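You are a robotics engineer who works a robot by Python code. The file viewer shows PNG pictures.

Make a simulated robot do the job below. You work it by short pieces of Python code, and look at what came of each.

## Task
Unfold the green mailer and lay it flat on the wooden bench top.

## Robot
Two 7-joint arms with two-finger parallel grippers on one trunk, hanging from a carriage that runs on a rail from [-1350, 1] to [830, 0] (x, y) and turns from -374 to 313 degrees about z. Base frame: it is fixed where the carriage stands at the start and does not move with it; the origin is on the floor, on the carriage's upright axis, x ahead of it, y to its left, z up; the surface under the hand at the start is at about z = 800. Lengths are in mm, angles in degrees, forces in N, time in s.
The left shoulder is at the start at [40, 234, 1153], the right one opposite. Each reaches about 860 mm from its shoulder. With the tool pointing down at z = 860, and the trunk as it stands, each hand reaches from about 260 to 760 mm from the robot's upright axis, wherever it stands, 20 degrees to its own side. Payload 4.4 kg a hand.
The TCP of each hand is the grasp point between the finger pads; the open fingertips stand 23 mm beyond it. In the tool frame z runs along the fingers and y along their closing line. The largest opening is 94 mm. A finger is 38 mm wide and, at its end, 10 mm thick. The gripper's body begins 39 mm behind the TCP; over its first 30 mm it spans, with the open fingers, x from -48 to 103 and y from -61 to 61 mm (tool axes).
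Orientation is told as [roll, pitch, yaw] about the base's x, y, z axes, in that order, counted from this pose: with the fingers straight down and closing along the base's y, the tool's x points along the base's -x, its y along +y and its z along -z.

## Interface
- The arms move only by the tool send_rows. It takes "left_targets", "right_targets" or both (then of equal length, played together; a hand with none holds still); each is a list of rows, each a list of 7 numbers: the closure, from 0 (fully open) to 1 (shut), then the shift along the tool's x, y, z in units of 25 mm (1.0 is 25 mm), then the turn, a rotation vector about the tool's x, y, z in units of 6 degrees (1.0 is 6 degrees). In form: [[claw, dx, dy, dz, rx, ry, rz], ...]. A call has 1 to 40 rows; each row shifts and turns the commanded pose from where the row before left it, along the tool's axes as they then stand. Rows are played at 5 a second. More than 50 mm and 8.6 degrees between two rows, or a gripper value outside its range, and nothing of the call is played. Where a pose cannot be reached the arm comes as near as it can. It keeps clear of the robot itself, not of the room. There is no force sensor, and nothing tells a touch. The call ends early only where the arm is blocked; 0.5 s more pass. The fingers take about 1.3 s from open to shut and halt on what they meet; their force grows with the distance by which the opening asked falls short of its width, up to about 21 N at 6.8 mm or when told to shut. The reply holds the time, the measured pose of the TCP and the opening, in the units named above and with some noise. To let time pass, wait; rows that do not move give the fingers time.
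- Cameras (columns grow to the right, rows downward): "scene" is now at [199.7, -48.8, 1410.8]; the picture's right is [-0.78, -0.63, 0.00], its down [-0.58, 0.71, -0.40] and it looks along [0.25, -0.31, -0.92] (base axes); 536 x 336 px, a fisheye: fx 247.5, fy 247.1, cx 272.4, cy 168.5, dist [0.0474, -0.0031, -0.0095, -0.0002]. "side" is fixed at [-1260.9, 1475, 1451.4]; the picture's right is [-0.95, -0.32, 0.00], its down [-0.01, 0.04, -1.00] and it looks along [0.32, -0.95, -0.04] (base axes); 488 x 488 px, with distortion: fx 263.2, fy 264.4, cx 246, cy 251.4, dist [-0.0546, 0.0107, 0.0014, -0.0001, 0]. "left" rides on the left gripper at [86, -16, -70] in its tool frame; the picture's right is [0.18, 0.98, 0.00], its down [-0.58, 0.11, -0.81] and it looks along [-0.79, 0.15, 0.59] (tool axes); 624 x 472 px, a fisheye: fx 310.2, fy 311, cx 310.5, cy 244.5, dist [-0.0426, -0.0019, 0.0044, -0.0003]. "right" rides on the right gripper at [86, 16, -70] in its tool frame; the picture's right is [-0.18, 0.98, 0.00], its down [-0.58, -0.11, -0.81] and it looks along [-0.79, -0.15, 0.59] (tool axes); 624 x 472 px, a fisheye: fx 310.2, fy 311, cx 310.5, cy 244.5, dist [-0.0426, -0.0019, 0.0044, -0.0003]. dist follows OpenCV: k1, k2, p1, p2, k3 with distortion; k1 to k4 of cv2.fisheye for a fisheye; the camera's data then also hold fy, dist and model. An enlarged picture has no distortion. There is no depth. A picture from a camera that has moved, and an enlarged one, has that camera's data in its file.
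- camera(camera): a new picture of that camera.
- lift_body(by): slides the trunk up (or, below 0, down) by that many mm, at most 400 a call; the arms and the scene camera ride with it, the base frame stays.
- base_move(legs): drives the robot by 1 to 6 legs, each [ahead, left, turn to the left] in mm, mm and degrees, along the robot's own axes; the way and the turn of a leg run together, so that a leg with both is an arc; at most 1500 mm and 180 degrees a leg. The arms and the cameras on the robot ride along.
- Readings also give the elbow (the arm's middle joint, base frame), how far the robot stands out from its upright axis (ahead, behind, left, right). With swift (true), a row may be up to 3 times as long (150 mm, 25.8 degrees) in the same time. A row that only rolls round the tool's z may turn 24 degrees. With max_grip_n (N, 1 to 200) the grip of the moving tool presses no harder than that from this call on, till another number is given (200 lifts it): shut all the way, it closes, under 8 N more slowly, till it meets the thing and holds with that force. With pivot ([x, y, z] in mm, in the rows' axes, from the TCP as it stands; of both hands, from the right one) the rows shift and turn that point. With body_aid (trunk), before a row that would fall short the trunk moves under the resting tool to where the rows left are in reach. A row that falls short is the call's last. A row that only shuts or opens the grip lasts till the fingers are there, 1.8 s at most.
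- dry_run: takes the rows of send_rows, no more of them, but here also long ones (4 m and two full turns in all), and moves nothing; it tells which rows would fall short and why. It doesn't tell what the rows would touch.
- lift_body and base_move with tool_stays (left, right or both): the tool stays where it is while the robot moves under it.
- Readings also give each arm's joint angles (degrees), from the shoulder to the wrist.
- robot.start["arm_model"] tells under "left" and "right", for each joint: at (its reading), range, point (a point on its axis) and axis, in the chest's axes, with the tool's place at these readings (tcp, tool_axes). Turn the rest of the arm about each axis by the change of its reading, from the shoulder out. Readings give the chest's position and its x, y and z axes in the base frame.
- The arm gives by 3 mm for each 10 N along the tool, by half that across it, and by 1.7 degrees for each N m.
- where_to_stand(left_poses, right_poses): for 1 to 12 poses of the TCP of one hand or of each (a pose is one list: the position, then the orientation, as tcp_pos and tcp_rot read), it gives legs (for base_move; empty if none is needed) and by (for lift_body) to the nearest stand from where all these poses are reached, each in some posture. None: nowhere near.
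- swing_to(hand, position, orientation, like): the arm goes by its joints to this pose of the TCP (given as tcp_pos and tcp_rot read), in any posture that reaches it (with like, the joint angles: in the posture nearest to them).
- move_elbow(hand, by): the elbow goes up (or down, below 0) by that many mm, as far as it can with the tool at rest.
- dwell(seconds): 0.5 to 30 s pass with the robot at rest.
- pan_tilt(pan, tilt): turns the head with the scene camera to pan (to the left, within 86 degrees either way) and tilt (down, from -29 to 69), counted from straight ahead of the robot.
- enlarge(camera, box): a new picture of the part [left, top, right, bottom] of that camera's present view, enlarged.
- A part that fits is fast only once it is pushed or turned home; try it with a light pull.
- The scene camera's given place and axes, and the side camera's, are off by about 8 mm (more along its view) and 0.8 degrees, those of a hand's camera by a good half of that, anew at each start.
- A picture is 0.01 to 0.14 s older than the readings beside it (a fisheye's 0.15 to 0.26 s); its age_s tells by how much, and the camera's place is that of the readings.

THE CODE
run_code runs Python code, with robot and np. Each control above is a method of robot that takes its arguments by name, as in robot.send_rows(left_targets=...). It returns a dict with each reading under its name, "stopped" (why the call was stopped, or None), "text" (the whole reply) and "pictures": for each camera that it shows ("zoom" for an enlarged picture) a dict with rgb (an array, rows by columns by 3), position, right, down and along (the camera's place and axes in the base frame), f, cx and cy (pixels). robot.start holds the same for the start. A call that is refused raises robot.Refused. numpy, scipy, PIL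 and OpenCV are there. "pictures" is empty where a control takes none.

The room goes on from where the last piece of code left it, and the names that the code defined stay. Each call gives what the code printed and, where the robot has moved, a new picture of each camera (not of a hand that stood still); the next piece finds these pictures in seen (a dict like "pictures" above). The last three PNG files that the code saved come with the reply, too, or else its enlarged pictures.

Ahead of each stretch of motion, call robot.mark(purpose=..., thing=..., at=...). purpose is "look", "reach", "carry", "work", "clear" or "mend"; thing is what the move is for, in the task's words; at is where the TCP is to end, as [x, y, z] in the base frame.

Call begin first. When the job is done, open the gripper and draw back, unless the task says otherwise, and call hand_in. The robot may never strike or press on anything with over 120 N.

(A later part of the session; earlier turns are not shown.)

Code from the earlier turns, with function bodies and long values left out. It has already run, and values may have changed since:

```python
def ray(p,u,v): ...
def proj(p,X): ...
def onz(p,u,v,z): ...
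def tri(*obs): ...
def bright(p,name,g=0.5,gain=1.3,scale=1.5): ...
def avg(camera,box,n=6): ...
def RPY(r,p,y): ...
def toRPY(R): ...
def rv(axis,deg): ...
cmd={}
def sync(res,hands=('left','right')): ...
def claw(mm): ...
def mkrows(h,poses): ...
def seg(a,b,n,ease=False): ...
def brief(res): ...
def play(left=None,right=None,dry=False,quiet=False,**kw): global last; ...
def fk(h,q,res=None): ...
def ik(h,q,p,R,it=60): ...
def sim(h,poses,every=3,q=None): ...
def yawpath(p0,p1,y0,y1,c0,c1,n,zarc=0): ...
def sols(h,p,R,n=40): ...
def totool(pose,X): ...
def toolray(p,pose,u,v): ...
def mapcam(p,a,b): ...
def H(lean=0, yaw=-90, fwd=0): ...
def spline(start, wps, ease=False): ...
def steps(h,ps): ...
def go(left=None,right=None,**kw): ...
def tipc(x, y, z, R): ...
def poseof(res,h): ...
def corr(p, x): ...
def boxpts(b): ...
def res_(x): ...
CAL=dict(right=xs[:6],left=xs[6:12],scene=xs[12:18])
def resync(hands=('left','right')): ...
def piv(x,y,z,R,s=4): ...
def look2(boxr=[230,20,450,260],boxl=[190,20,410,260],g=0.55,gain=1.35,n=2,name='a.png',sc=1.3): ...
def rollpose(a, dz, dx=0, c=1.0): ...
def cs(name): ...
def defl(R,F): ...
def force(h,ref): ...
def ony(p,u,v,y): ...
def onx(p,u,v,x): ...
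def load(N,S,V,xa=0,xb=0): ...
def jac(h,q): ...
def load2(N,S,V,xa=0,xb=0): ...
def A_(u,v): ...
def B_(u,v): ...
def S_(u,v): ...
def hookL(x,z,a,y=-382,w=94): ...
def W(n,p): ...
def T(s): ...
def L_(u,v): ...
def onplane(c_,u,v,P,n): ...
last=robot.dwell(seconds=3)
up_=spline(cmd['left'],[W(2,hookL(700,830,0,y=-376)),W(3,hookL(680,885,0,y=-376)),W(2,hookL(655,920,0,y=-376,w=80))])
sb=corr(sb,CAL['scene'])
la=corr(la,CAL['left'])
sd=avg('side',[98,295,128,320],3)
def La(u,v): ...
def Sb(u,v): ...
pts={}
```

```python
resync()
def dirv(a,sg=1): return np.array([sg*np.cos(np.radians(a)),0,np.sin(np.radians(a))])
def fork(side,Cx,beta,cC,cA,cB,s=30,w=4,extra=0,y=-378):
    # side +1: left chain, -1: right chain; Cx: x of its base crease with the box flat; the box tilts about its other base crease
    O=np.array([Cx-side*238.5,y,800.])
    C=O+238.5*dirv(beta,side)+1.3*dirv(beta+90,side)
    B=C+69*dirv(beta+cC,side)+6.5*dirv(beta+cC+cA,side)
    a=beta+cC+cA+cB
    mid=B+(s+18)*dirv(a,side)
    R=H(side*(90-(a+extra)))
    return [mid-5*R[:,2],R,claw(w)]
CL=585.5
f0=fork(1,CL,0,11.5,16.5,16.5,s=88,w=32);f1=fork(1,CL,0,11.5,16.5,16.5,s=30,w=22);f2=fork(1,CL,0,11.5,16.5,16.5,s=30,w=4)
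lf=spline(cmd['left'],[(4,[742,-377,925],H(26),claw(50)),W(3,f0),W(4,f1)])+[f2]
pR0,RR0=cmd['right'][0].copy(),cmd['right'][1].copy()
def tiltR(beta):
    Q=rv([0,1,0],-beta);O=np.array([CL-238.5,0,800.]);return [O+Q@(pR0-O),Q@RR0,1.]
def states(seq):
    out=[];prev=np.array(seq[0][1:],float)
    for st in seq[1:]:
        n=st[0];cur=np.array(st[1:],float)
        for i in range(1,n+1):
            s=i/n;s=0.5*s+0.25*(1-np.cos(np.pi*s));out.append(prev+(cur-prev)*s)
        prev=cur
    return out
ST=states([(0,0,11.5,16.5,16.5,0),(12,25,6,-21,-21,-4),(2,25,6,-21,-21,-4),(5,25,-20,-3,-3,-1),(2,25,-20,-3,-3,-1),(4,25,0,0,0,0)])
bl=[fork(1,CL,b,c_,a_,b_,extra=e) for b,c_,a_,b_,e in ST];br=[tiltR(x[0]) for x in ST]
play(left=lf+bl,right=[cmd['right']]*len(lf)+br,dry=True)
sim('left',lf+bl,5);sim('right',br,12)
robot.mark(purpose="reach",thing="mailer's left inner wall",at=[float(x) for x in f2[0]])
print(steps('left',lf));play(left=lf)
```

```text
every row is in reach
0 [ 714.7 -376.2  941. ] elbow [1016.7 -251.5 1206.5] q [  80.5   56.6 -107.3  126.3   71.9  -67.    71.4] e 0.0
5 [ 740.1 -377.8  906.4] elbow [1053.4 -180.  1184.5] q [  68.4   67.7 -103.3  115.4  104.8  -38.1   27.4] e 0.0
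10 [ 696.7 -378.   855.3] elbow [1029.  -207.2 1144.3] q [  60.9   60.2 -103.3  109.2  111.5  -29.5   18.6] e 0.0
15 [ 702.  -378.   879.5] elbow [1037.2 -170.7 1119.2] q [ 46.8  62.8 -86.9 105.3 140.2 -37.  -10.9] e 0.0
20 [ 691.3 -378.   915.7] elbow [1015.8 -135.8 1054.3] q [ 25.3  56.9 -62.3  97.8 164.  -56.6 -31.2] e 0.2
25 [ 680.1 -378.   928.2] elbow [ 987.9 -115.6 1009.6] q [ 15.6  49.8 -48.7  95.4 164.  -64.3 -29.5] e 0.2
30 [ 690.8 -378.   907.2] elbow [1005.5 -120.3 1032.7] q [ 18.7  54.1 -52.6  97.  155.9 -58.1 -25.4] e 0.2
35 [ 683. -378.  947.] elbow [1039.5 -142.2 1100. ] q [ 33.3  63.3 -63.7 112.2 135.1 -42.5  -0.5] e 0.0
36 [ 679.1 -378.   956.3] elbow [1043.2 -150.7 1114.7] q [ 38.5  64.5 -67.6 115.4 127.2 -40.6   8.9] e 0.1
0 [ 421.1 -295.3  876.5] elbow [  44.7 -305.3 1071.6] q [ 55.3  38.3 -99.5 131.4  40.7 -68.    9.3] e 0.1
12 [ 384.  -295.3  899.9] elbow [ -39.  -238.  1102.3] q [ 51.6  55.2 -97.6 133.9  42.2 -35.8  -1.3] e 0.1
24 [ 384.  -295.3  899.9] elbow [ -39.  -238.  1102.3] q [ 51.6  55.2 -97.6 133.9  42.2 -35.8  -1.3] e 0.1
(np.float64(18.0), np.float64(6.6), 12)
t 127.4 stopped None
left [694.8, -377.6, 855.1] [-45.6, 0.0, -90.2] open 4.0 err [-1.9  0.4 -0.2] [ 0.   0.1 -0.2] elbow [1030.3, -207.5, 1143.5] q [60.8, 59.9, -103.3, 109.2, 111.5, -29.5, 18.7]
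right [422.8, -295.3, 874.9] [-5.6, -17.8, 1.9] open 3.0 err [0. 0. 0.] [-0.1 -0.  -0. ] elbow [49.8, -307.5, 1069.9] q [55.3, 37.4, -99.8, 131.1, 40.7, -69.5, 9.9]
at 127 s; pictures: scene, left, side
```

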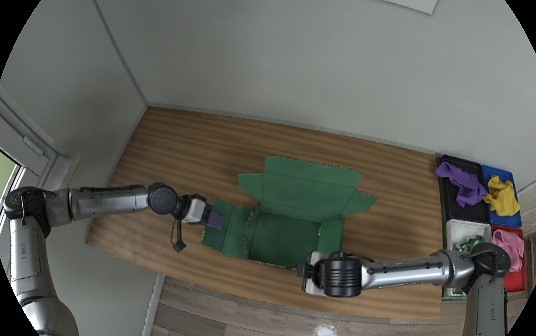

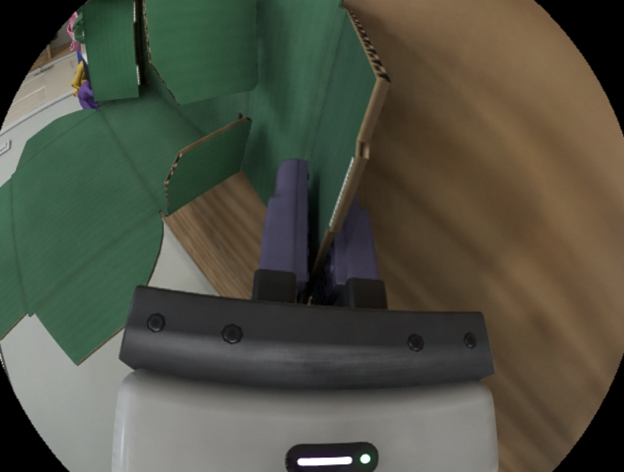

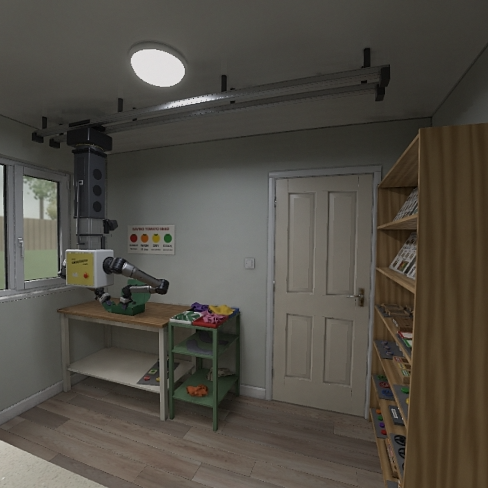

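```python
robot.mark(purpose="work",thing="creases of the mailer's left side",at=[float(x) for x in bl[13][0]])
play(left=bl[:14],right=br[:14])
sd=avg('side',[88,275,148,325],3);bright(sd,'c.png',0.7,1.2,1.8)
```

```text
t 130.4 stopped None
left [677.0, -379.5, 929.0] [-105.3, 0.2, -90.1] open 4.2 err [-3.1 -1.5  0.8] [ 0.2  0.3 -0.1] elbow [979.7, -108.3, 997.7] q [12.7, 47.5, -43.6, 95.1, 159.9, -65.5, -25.9]
right [384.6, -294.6, 901.1] [-6.5, -43.0, 2.1] open 3.0 err [0.6 0.7 1.2] [ 0.1 -0.2 -0.3] elbow [-38.5, -237.1, 1104.5] q [51.3, 55.2, -97.4, 134.2, 42.0, -35.9, -0.9]
at 130 s; pictures: scene, right, left, side, c.png
```

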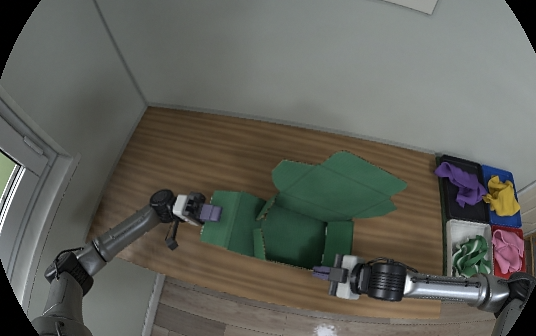

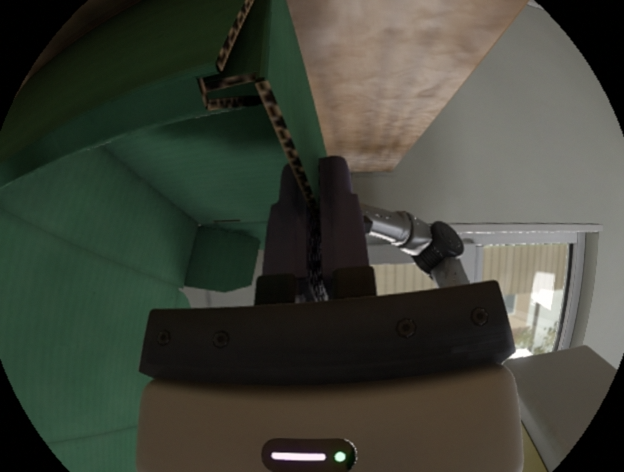

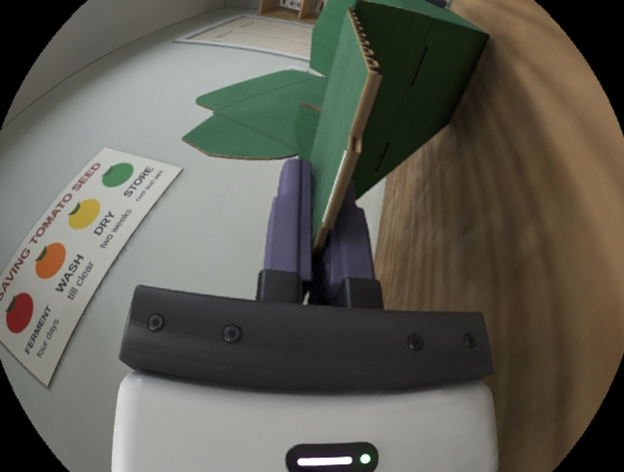

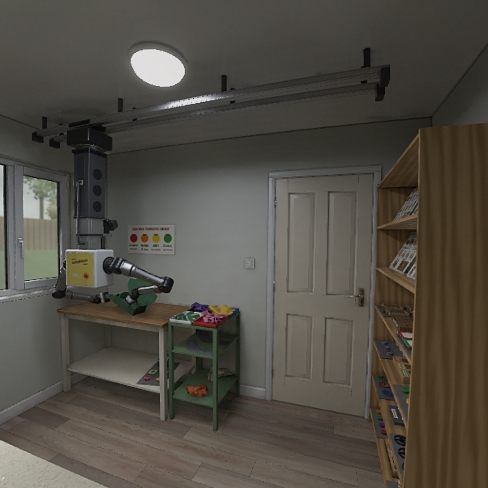

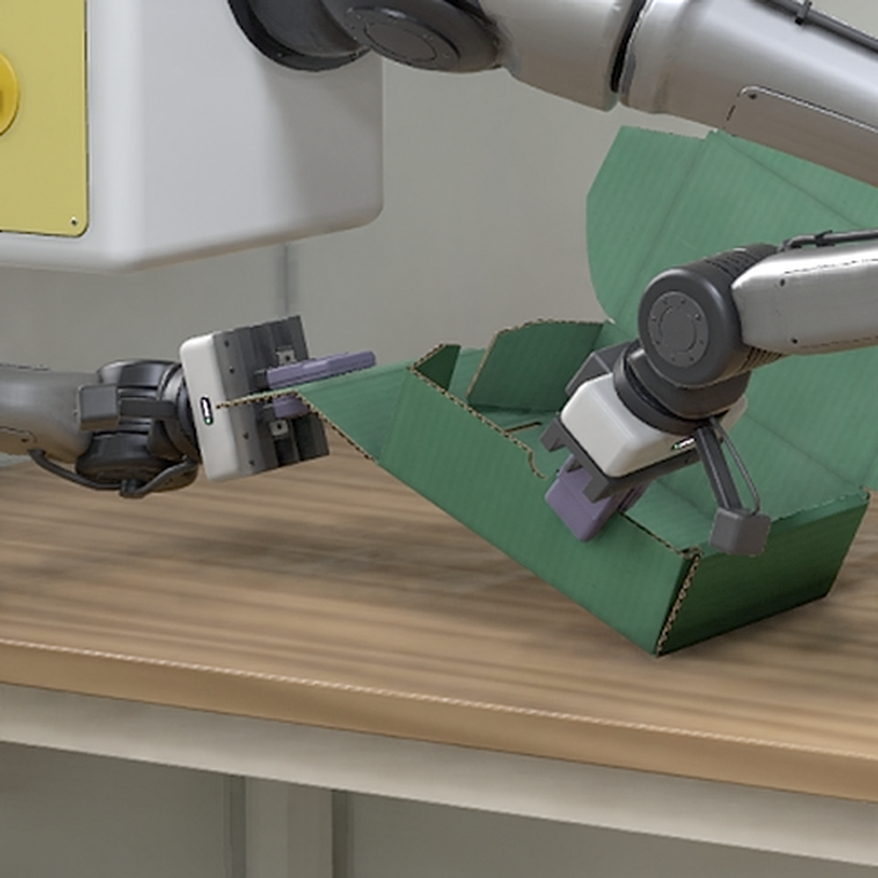

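```python
play(left=bl[14:21],right=br[14:21])
sd1=avg('side',[88,275,148,325],2)
lf=bl[21:]+[fork(1,CL,25,0,0,0,w=44)]
play(left=lf)
sd2=avg('side',[88,275,148,325],2)
bright({'rgb':np.hstack([sd1['rgb'],sd2['rgb']])},'c.png',0.7,1.2,1.6)
```

```text
t 131.9 stopped None
left [688.6, -379.5, 907.0] [-92.1, 0.3, -90.2] open 3.8 err [-2.2 -1.5 -0.2] [ 0.3  0.1 -0.2] elbow [989.2, -101.5, 1005.5] q [11.2, 49.2, -40.0, 96.8, 146.4, -61.8, -17.5]
right [384.5, -294.7, 900.9] [-6.4, -42.7, 2.1] open 3.0 err [0.5 0.6 1. ] [ 0.1  0.1 -0.2] elbow [-38.3, -235.4, 1101.4] q [51.3, 55.2, -97.3, 134.2, 41.9, -36.4, -0.7]
t 133.6 stopped None
left [677.3, -379.9, 955.5] [-65.0, -0.1, -89.8] open 43.5 err [-1.8 -1.9 -0.8] [-0.1 -0.   0.2] elbow [1034.0, -135.0, 1079.9] q [26.5, 60.9, -51.9, 115.3, 119.1, -46.5, 14.7]
right [384.6, -294.7, 901.0] [-6.5, -42.8, 2.1] open 3.0 err [0.6 0.6 1.1] [ 0.1 -0.  -0.3] elbow [-38.3, -235.4, 1101.4] q [51.3, 55.2, -97.3, 134.2, 42.0, -36.1, -0.8]
at 134 s; pictures: scene, left, side, c.png
```

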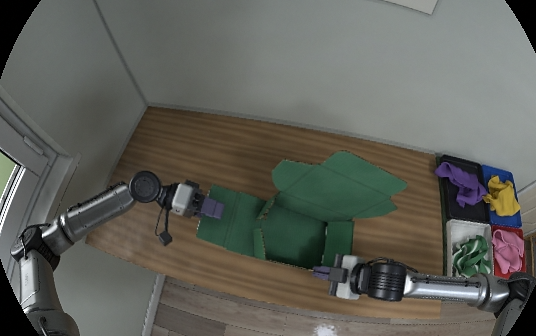

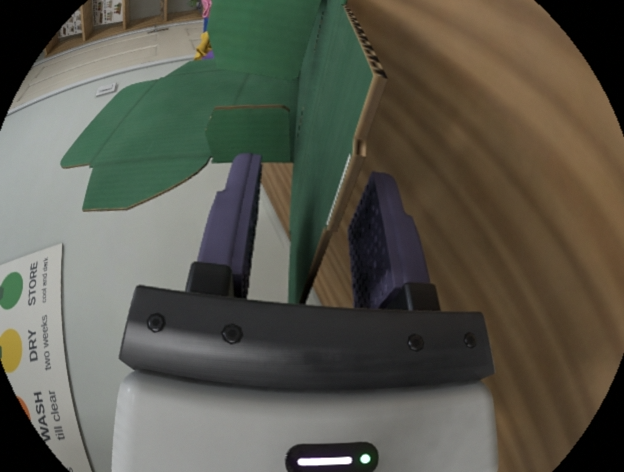

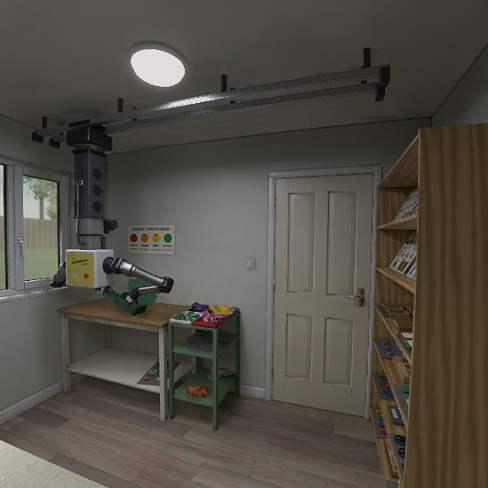

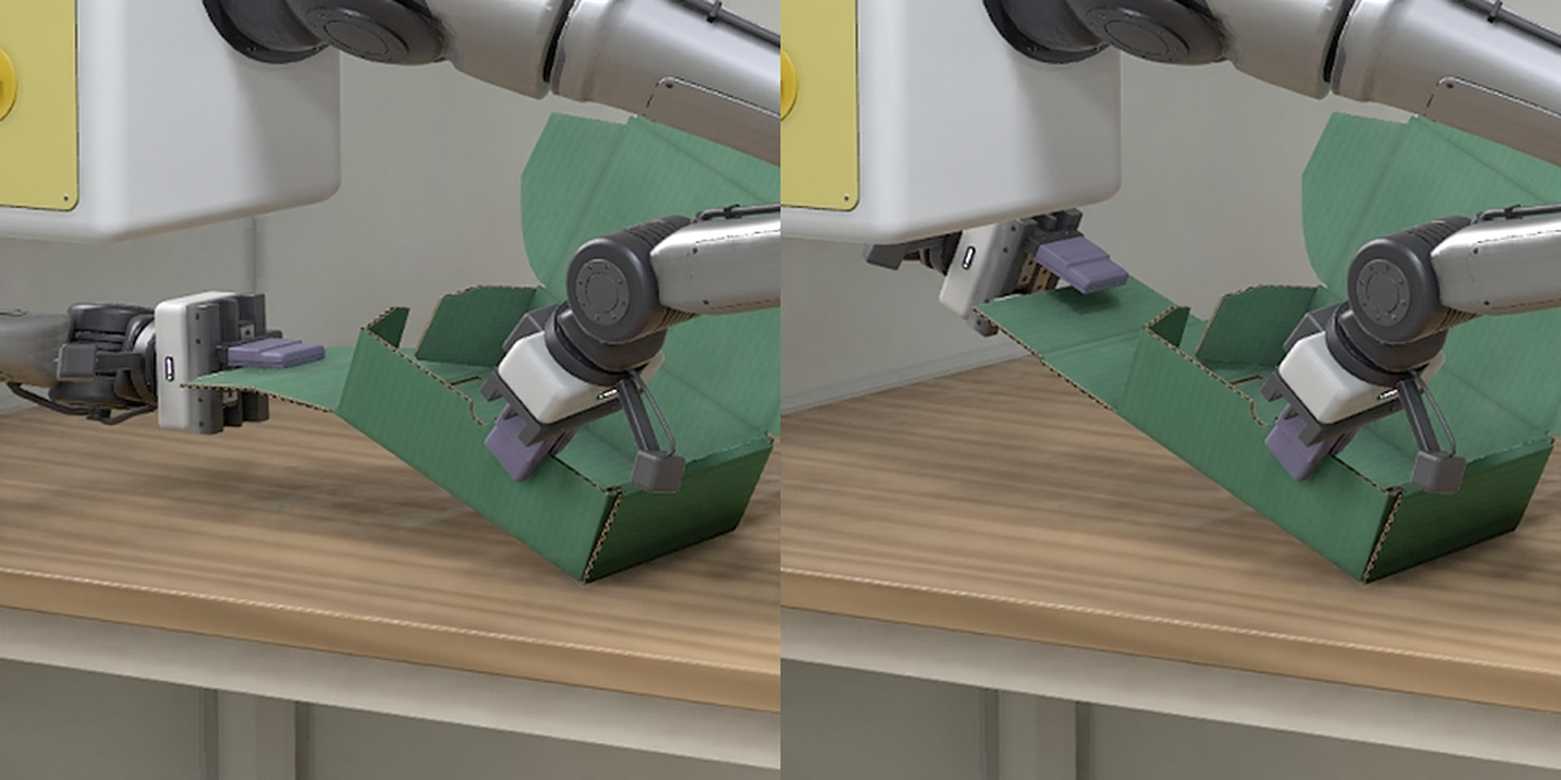

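```python
resync(('left',))
out=fork(1,CL,25,0,0,0,s=80,w=50)
RE=H(0,-180,0)
lf=spline(cmd['left'],[W(3,out),(7,[690,-376,1005],H(32,-135),claw(80)),(7,tipc(568,-379,905,RE),RE,0.),(3,tipc(561,-379,846,RE),RE,0.)])
rt=[tiltR(25)]*2+[tiltR(x[0]) for x in states([(0,25),(9,0)])]
robot.mark(purpose="reach",thing="mailer's left ears",at=[float(x) for x in lf[-1][0]])
go(left=lf,right=rt)
sd=avg('side',[80,275,160,335],2);bright(sd,'c.png',0.7,1.2,1.6)
```

```text
left steps (np.float64(26.5), np.float64(7.9), 20)
right steps (np.float64(6.6), np.float64(3.6), 11)
every row is in reach
t 138.1 stopped None
left [561.5, -377.2, 871.4] [-0.4, 0.0, 179.8] open 91.4 err [0.5 1.8 2.4] [ 0.4 -0.  -0.2] elbow [878.2, -296.2, 1042.7] q [51.4, 29.4, -83.6, 113.7, 54.6, -91.2, -9.7]
right [423.4, -293.4, 876.6] [-5.3, -17.8, 1.9] open 3.0 err [0.6 1.9 1.7] [0.2 0.  0.1] elbow [46.8, -306.3, 1068.2] q [54.7, 37.5, -99.0, 131.3, 40.9, -69.9, 9.5]
at 138 s; pictures: scene, right, left, side, c.png
```

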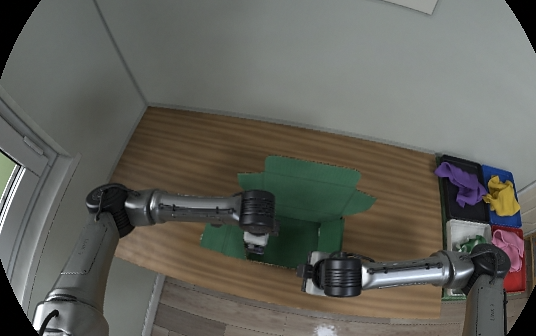

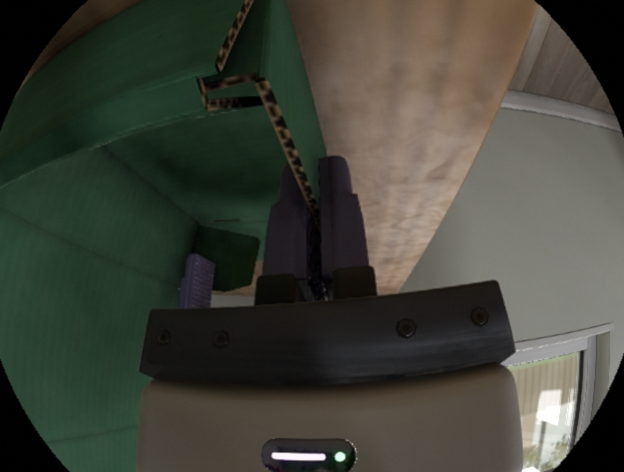

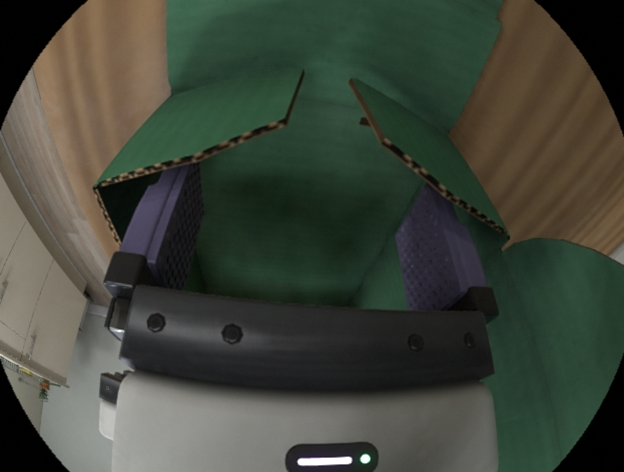

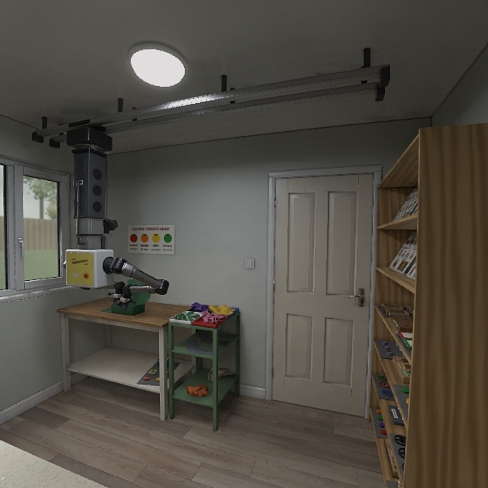

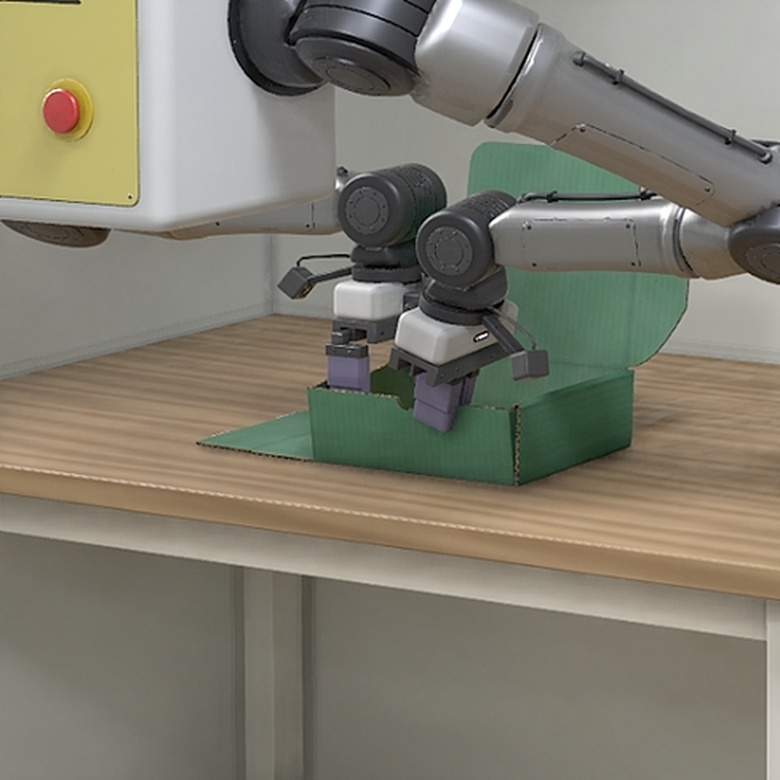

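```python
LL=cs('left');hf=onz(LL,97,187,869);hb=onz(LL,507,237,869);print(hf,hb,onz(LL,171,93,801.3),onz(LL,450,137,801.3))
resync(('left',))
def earpose(x,yb,z,f,sgn,yaw):
    # the back tip edge of the near (sgn +1) or far (sgn -1) finger at x,yb,z
    R=H(0,yaw,f);yv=rv([1,0,0],-f)@np.array([0,1.,0])
    return [np.array([x,yb,z])-sgn*57.5*yv-23*R[:,2],R,0.]
lf=spline(cmd['left'],[(4,tipc(618,-377,846,RE),RE,0.),W(3,earpose(642,-303,846,0,1,-180)),W(2,earpose(643,-279.5,846,0,1,-180)),W(2,earpose(643,-279.5,846,0,1,-180)),
   W(5,earpose(643,-452,848,10,-1,-180)),W(3,earpose(643,-480,846,17,-1,-180)),W(2,earpose(643,-480,846,17,-1,-180)),W(3,earpose(635,-440,862,12,-1,-180)),(4,tipc(590,-355,915,H(6,-180,8)),H(6,-180,8),claw(70))])
robot.mark(purpose="work",thing="mailer's left ears",at=[float(x) for x in lf[18][0]])
go(left=lf)
sb=avg('scene',[190,160,310,290],3);bright(sb,'b.png',0.6,1.3,1.7);sb=corr(sb,CAL['scene'])
```

```text
[ 570.8 -291.   869. ] [ 572.8 -463.2  869. ] [ 575.5 -299.3  801.3] [ 575.9 -452.8  801.3]
left steps (np.float64(25.4), np.float64(2.3), 28)
every row is in reach
t 144.1 stopped None
left [592.6, -351.3, 934.7] [8.3, -5.9, 179.1] open 69.5 err [ 0.2  0.5 -3. ] [-0.3 -0.  -0. ] elbow [930.1, -280.4, 1071.2] q [53.0, 38.7, -80.6, 131.0, 51.1, -90.8, -4.7]
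right [423.4, -293.5, 876.6] [-5.4, -17.9, 1.7] open 3.0 err [0.6 1.8 1.7] [ 0.1 -0.1 -0.2] elbow [46.8, -306.3, 1068.2] q [54.8, 37.5, -99.0, 131.4, 40.9, -70.0, 9.6]
at 144 s; pictures: scene, left, side, b.png
```

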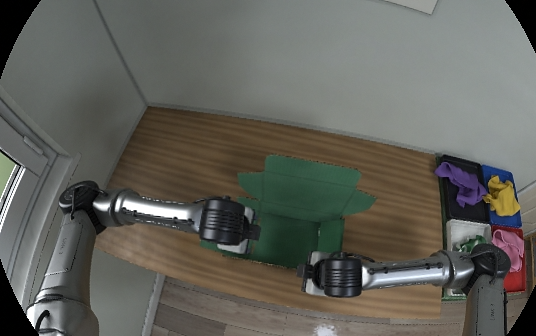

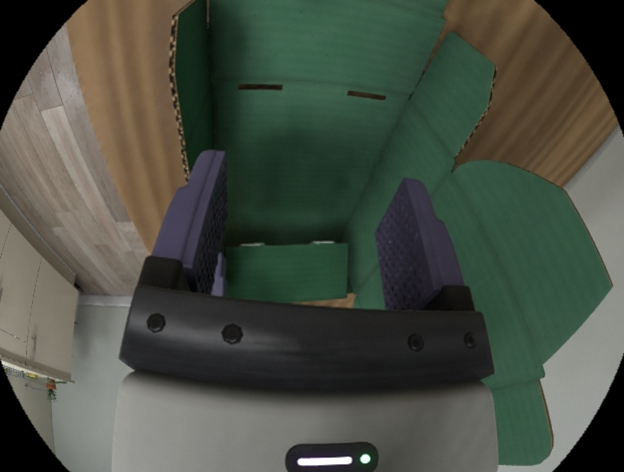

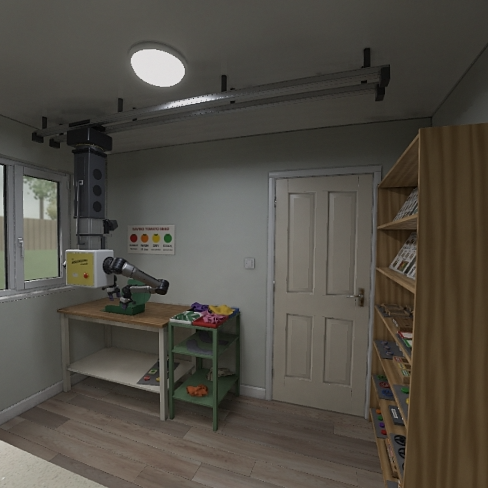

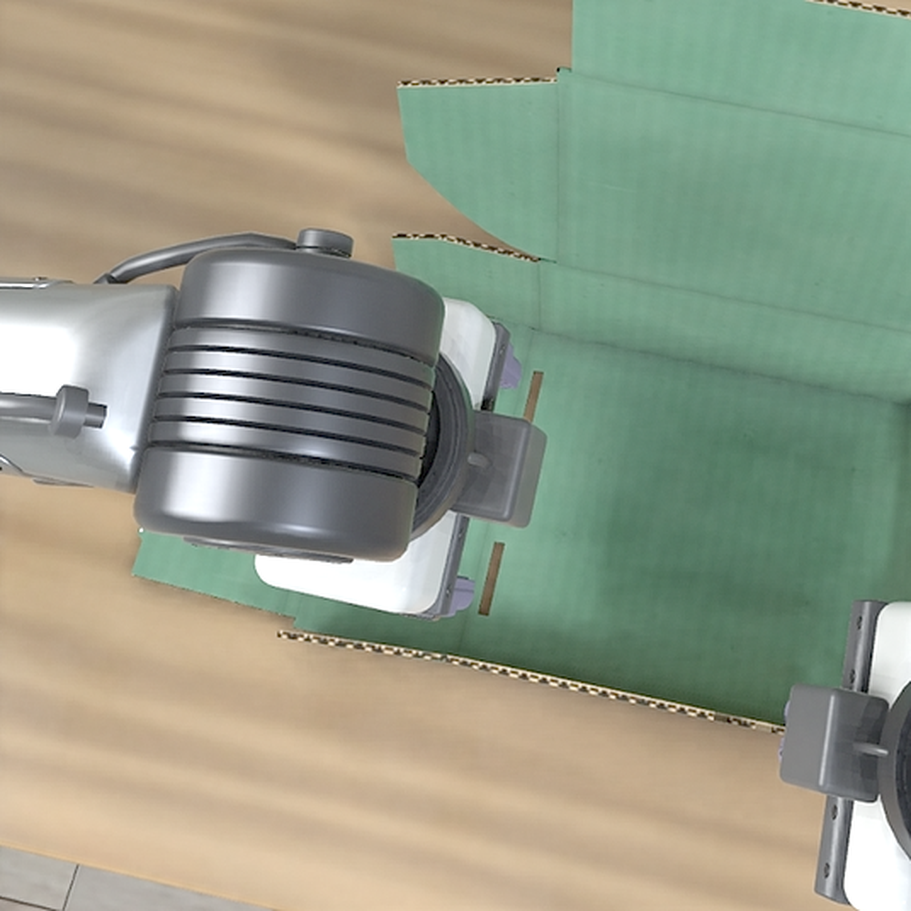

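```python
pp=[ony(sd1,u/1.6,v/1.6,-303) for u,v in [(587,581),(337,413),(258,392),(183,383)]]
print([round(float(np.degrees(np.arctan2(*(pp[i+1]-pp[i])[[2,0]]))),1) for i in range(3)])
resync()
def hookR(x,z,a,y=-376,w=94):
    R=H(a);n=np.array([-np.cos(np.radians(a)),0,np.sin(np.radians(a))])
    return [np.array([x,y,z],float)+w/2*n-23*R[:,2],R,claw(w)]
LH=H(15,-180,5);PL=tipc(522,-296,850,LH)
s0=[cmd['right'][0],cmd['right'][1],claw(22)]
rt=[s0]+spline(s0,[(3,tipc(418,-294,893,H(-14,-12,4)),H(-14,-12,4),claw(35)),(6,[385,-340,935],H(2,-55,1),claw(75)),W(5,hookR(428,890,16,w=94)),W(3,hookR(419,858,28)),W(3,hookR(405,830,30))])
lf=spline(cmd['left'],[(6,tipc(555,-305,900,LH),LH,claw(42)),(4,tipc(528,-292,885,LH),LH,claw(38)),(4,PL+[0,3,0],LH,claw(34)),(6,PL,LH,claw(6))])+[[PL,LH,1.]]
robot.mark(purpose="reach",thing="mailer's right inner wall and front wall",at=[float(x) for x in rt[-1][0]])
go(left=lf,right=rt)
```

```text
[24.8, 7.8, 1.2]
left steps (np.float64(11.9), np.float64(1.6), 21)
right steps (np.float64(16.3), np.float64(7.7), 21)
every row is in reach
t 148.7 stopped None
left [527.1, -294.3, 874.1] [5.0, -15.1, 178.5] open 2.7 err [-0.9 -0.2  2. ] [ 0.2  0.2 -0.2] elbow [894.2, -257.4, 1010.1] q [42.7, 32.5, -84.9, 128.6, 40.9, -82.0, -1.0]
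right [376.6, -375.9, 870.5] [-29.9, 0.4, -90.0] open 94.2 err [ 0.8  0.1 -2.9] [ 0.4 -0.1 -0. ] elbow [153.5, -389.6, 1130.8] q [72.2, 20.1, -111.3, 108.6, 68.2, -100.4, 97.3]
at 149 s; pictures: scene, right, left, side
```

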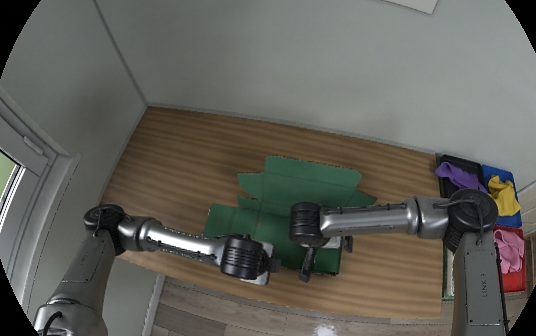

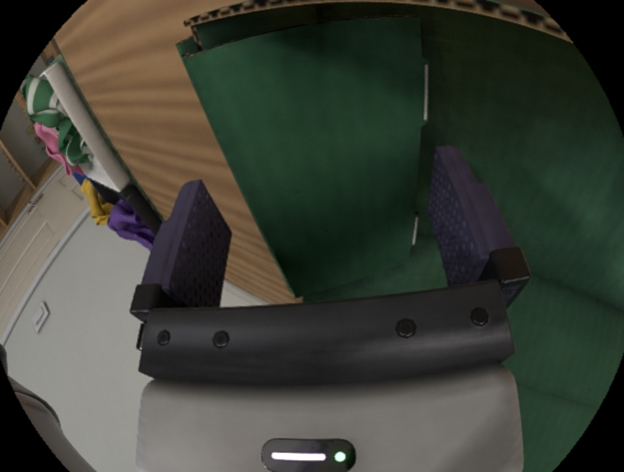

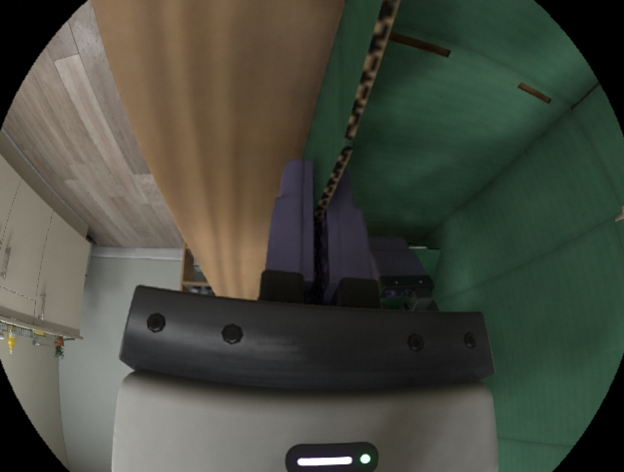

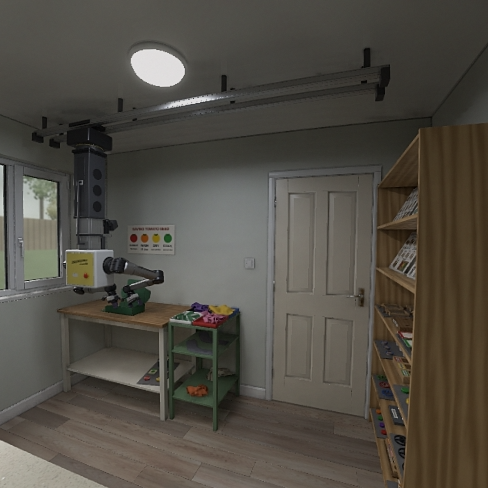

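```python
RRc=cs('right');LL=cs('left')
print('tab back',tri((RRc,416,216),(LL,412,246)),tri((RRc,414,243),(LL,426,247)),'corner back',tri((RRc,409,256),(LL,440,249)))
print(ony(RRc,409,256,-447),ony(RRc,297,296,-447),onz(RRc,177,44,868),onz(RRc,186,20,868))
print('slots L',onz(LL,449,52,802.6),onz(LL,520,87,802.6))
p,R=poseof(last,'right');print('pad tip',p+R@np.array([0,47,23]))
```

```text
tab back (array([ 400. , -409. ,  827.3]), array([1.7, 1.7])) (array([ 401.5, -424.5,  829.9]), array([0.4, 0.4])) corner back (array([ 399.6, -440.7,  829.7]), array([0.9, 0.9]))
[ 398.6 -447.   824.5] [ 348.4 -447.   875.1] [ 334.6 -303.9  868. ] [ 343.2 -296.7  868. ]
slots L [ 573.1 -350.9  802.6] [ 571.  -401.6  802.6]
pad tip [ 405.9 -375.6  827.1]
at 149 s; pictures: none, as the robot has not moved
```

```python
resync(('right',))
keys=[(2,398,816,35),(2,387,816,36),(2,392.5,834.5,36),(2,394,851,34),(2,387,864.5,31),(2,377.5,874,28),(1,368,882,27),(2,354,894,22),(3,323,899,10)]
sw=spline(cmd['right'],[W(n,hookR(x,z,a)) for n,x,z,a in keys])
robot.mark(purpose="work",thing="mailer's right side wall",at=[float(x) for x in sw[-1][0]])
d=play(right=sw,dry=True)
if 'fall short' not in d['text']:
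    res=play(right=sw[:10])
    eR=np.linalg.norm(np.array(res['right_tcp_pos'])-cmd['right'][0]);eL=np.linalg.norm(np.array(res['left_tcp_pos'])-cmd['left'][0])
    sd=avg('side',[95,275,165,330],2);bright(sd,'c.png',0.7,1.2,1.6)
```

```text
every row is in reach
t 151.1 stopped None
left [527.2, -294.2, 874.1] [5.3, -14.9, 178.2] open 2.7 err [-0.8 -0.1  2. ] [-0.1 -0.  -0.4] elbow [892.8, -258.6, 1011.4] q [42.8, 32.3, -85.0, 128.5, 41.0, -82.3, -1.1]
right [357.1, -376.9, 911.1] [-31.1, -0.2, -89.8] open 94.2 err [-1.5 -0.9  2.7] [-0.2  0.1  0.2] elbow [136.2, -395.5, 1172.4] q [78.7, 22.5, -113.2, 114.4, 72.7, -100.7, 99.0]
at 151 s; pictures: scene, right, side, c.png
```

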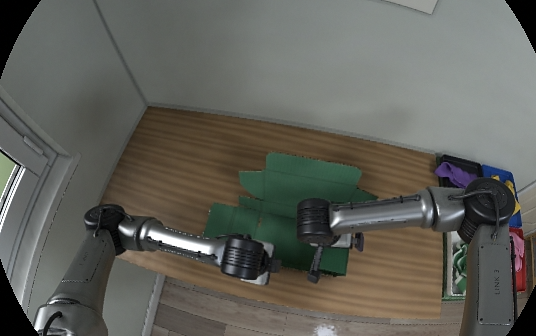

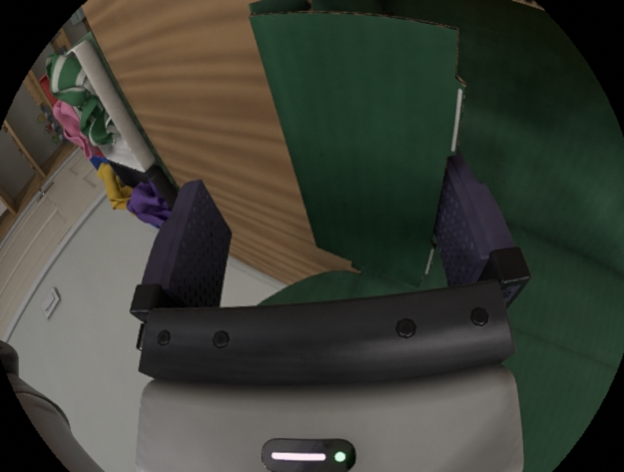

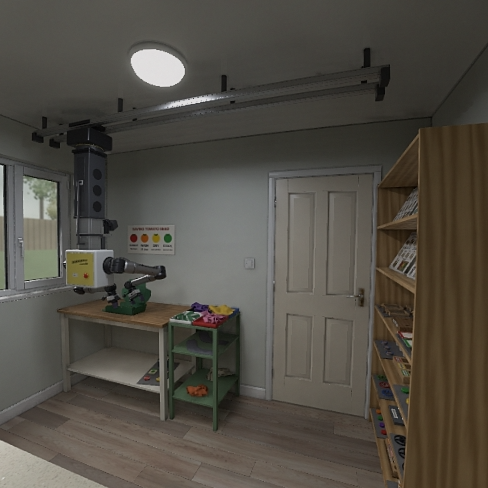

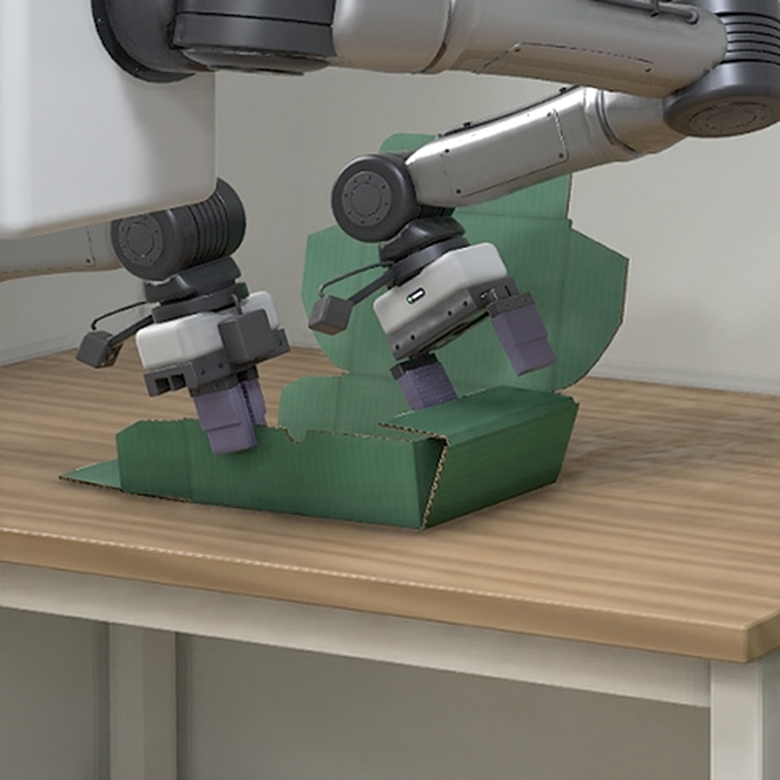

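```python
RRc=cs('right');p,R=poseof(last,'right');tipR=p+R@np.array([0,47,23]);n=R[:,1]
print('tip',tipR,[onplane(RRc,u,v,tipR-1.3*n,n) for u,v in [(458,30),(460,90),(453,150),(426,274)]])
play(right=sw[10:])
RRc=corr(last['pictures']['right'],CAL['right']) if 'right' in last['pictures'] else None
sd=avg('side',[95,275,165,330],2);bright(sd,'c.png',0.7,1.2,1.6)
```

```text
tip [ 385.5 -377.   867.1] [array([ 393.7, -310. ,  883.5]), array([ 395.3, -326.8,  886.1]), array([ 395.3, -347.7,  886. ]), array([ 394.8, -424.2,  885.1])]
t 153.1 stopped None
left [527.5, -294.0, 874.1] [5.3, -14.9, 178.3] open 2.6 err [-0.5  0.1  2. ] [-0.1 -0.  -0.3] elbow [893.2, -257.3, 1010.9] q [42.7, 32.3, -85.1, 128.3, 40.8, -82.1, -1.0]
right [279.9, -377.6, 931.4] [-9.9, -0.4, -89.9] open 94.2 err [-0.8 -1.6  1.6] [-0.4 -0.1  0.1] elbow [4.3, -326.9, 1200.0] q [80.4, 46.4, -110.0, 126.5, 66.8, -82.8, 86.3]
at 153 s; pictures: scene, right, side, c.png
```

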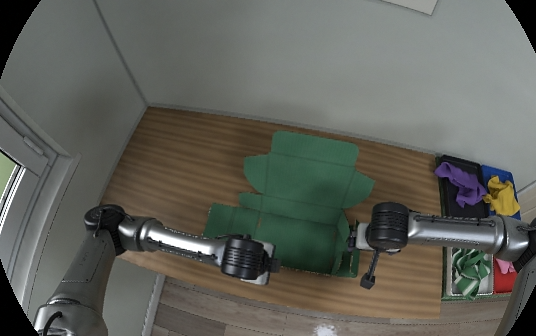

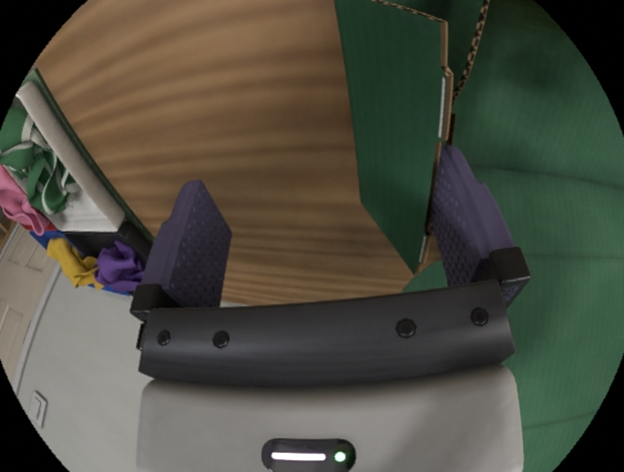

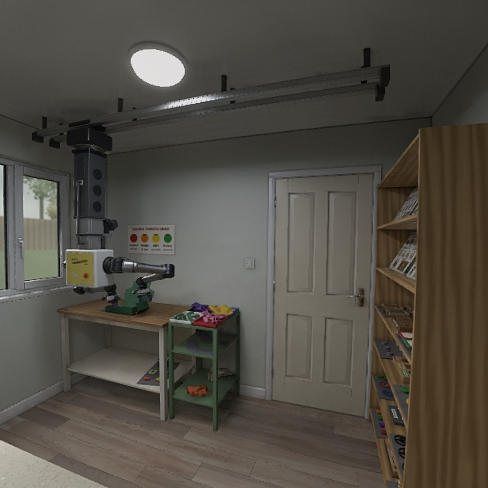

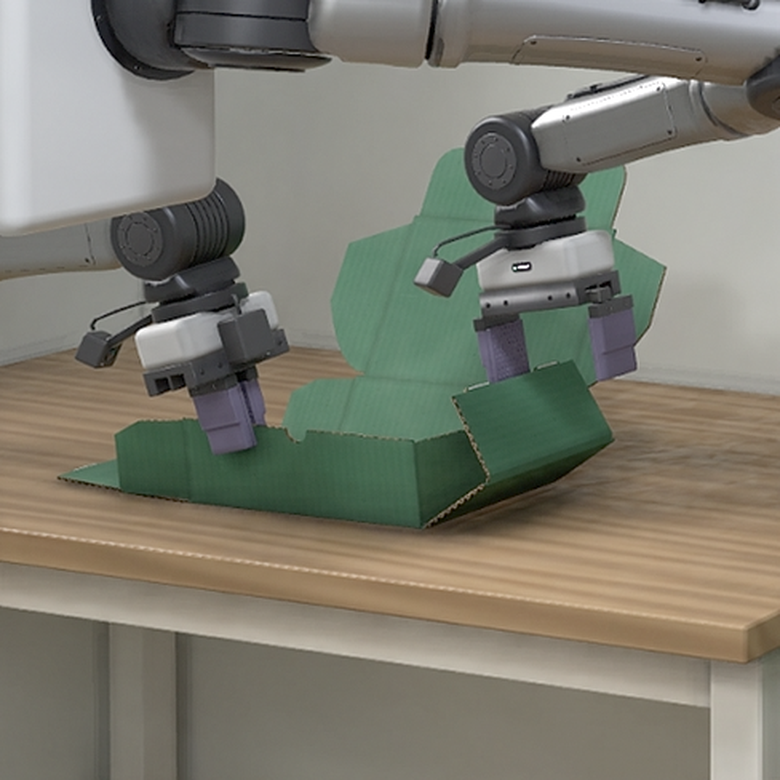

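```python
RRc=cs('right');p,R=poseof(last,'right');tipR=p+R@np.array([0,47,23]);n=R[:,1]
print('tip',tipR,[onplane(RRc,u,v,tipR-2.6*n,n) for u,v in [(441,22),(443,77),(439,138),(415,274)]],ony(RRc,360,202,-446))
resync(('right',))
CR=343.5
f1=fork(-1,CR,0,38,26,26,s=30,w=4,y=-376)
p0=cmd['right'][0]
rt=spline(cmd['right'],[(4,[283,-376.5,922],H(7),claw(48)),(4,f1[0],f1[1],claw(12))])+[f1]
robot.mark(purpose="reach",thing="mailer's right inner wall",at=[float(x) for x in f1[0]])
go(right=rt)
sd=avg('side',[95,275,165,330],2);bright(sd,'c.png',0.7,1.2,1.6)
```

```text
tip [ 322.2 -377.7  900.7] [array([ 320.5, -311.5,  906. ]), array([ 320.9, -329.9,  908. ]), array([ 320.9, -354.3,  908.2]), array([ 320.4, -456. ,  904.9])] [ 283.4 -446.   855.8]
right steps (np.float64(5.9), np.float64(1.8), 9)
every row is in reach
t 155.5 stopped None
left [527.6, -294.1, 874.0] [5.2, -14.8, 178.4] open 2.6 err [-0.4 -0.   1.9] [-0.  -0.1 -0.3] elbow [893.2, -257.3, 1010.9] q [42.7, 32.3, -85.1, 128.3, 40.9, -82.2, -1.1]
right [285.4, -374.6, 903.1] [-0.3, 0.4, -90.1] open 6.0 err [-0.9  1.4  0.5] [ 0.4  0.3 -0.1] elbow [-12.2, -305.1, 1177.7] q [75.5, 49.3, -108.7, 124.6, 64.6, -72.3, 82.5]
at 156 s; pictures: scene, right, side, c.png
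```

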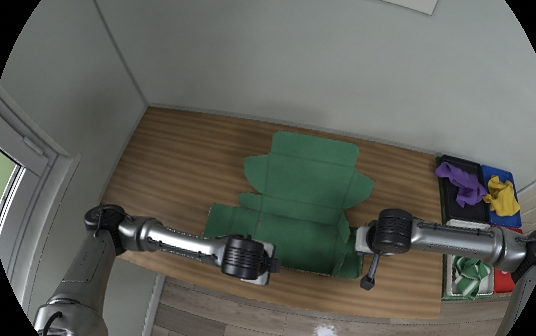

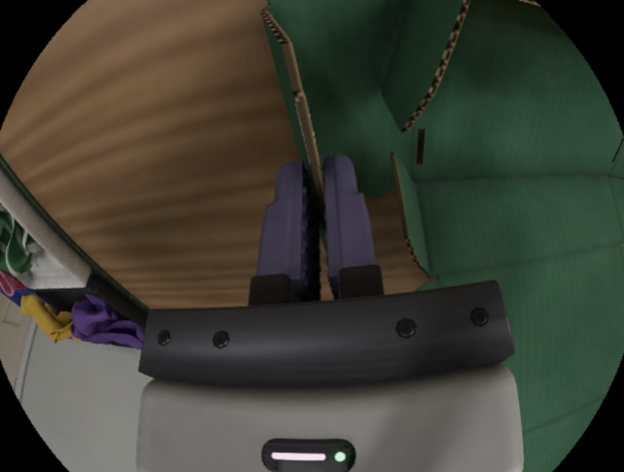

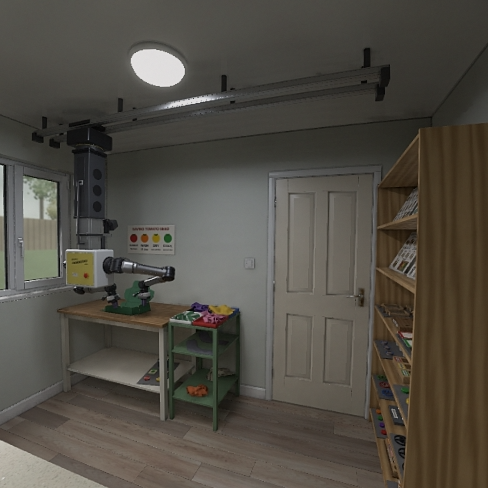

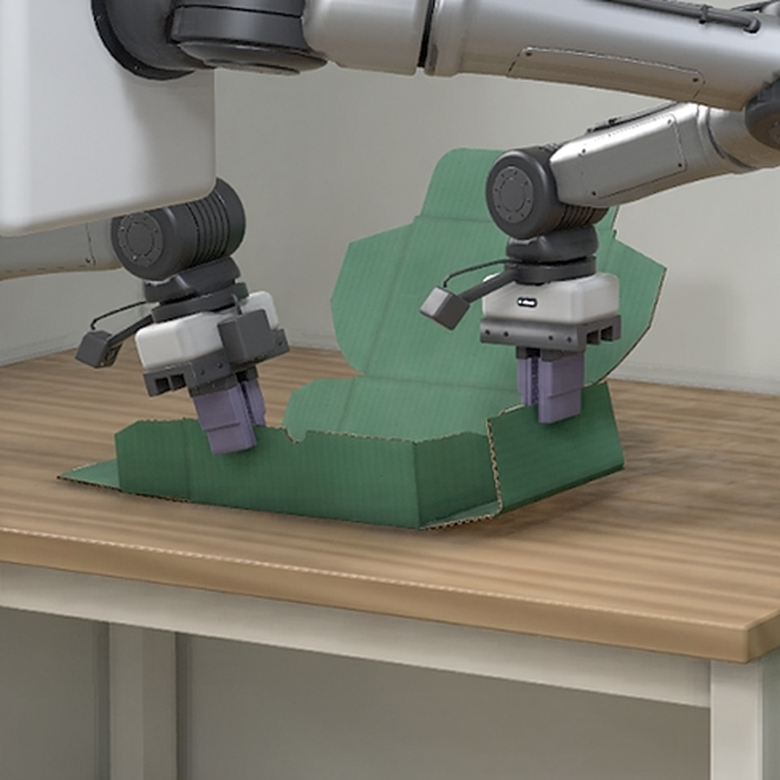

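```python
RRc=cs('right');p,R=poseof(last,'right')
print('E',[onx(RRc,u,v,287.5) for u,v in [(289,42),(297,95)]],'B front',onz(RRc,263,10,826),onz(RRc,263,10,835))
print('slot',onz(RRc,421,163,802.6),'back corner',onz(RRc,415,181,802.6))
f1=fork(-1,CR,0,6,43,43,s=30,w=8,y=-376);f2=fork(-1,CR,0,6,42,42,s=30,w=4,y=-376);print(f1[0])
rt=seg(cmd['right'],f1,4,True)+[f2]
robot.mark(purpose="reach",thing="mailer's right inner wall",at=[float(x) for x in f2[0]])
go(right=rt)
sd=avg('side',[95,275,165,330],2);bright(sd,'c.png',0.7,1.2,1.6)
```

```text
E [array([ 287.5, -310.4,  889.1]), array([ 287.5, -322.5,  900.1])] B front [ 272.6 -307.3  826. ] [ 274.1 -306.1  835. ]
slot [ 352.2 -433.4  802.6] back corner [ 348.4 -451.   802.6]
[ 272.5 -376.   866.4]
right steps (np.float64(11.7), np.float64(2.0), 5)
every row is in reach
t 157.8 stopped None
left [527.6, -294.0, 874.1] [5.1, -14.8, 178.5] open 2.6 err [-0.4  0.1  2. ] [ 0.1 -0.1 -0.2] elbow [896.0, -254.4, 1014.2] q [42.7, 32.3, -85.0, 128.4, 41.0, -82.3, -1.0]
right [270.3, -374.5, 866.9] [-0.2, 0.1, -89.8] open 12.6 err [-0.2  1.5  0.6] [0.1 0.2 0.2] elbow [-18.4, -300.5, 1167.7] q [73.0, 50.1, -111.6, 121.4, 60.8, -67.9, 80.6]
at 158 s; pictures: scene, right, side, c.png
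```

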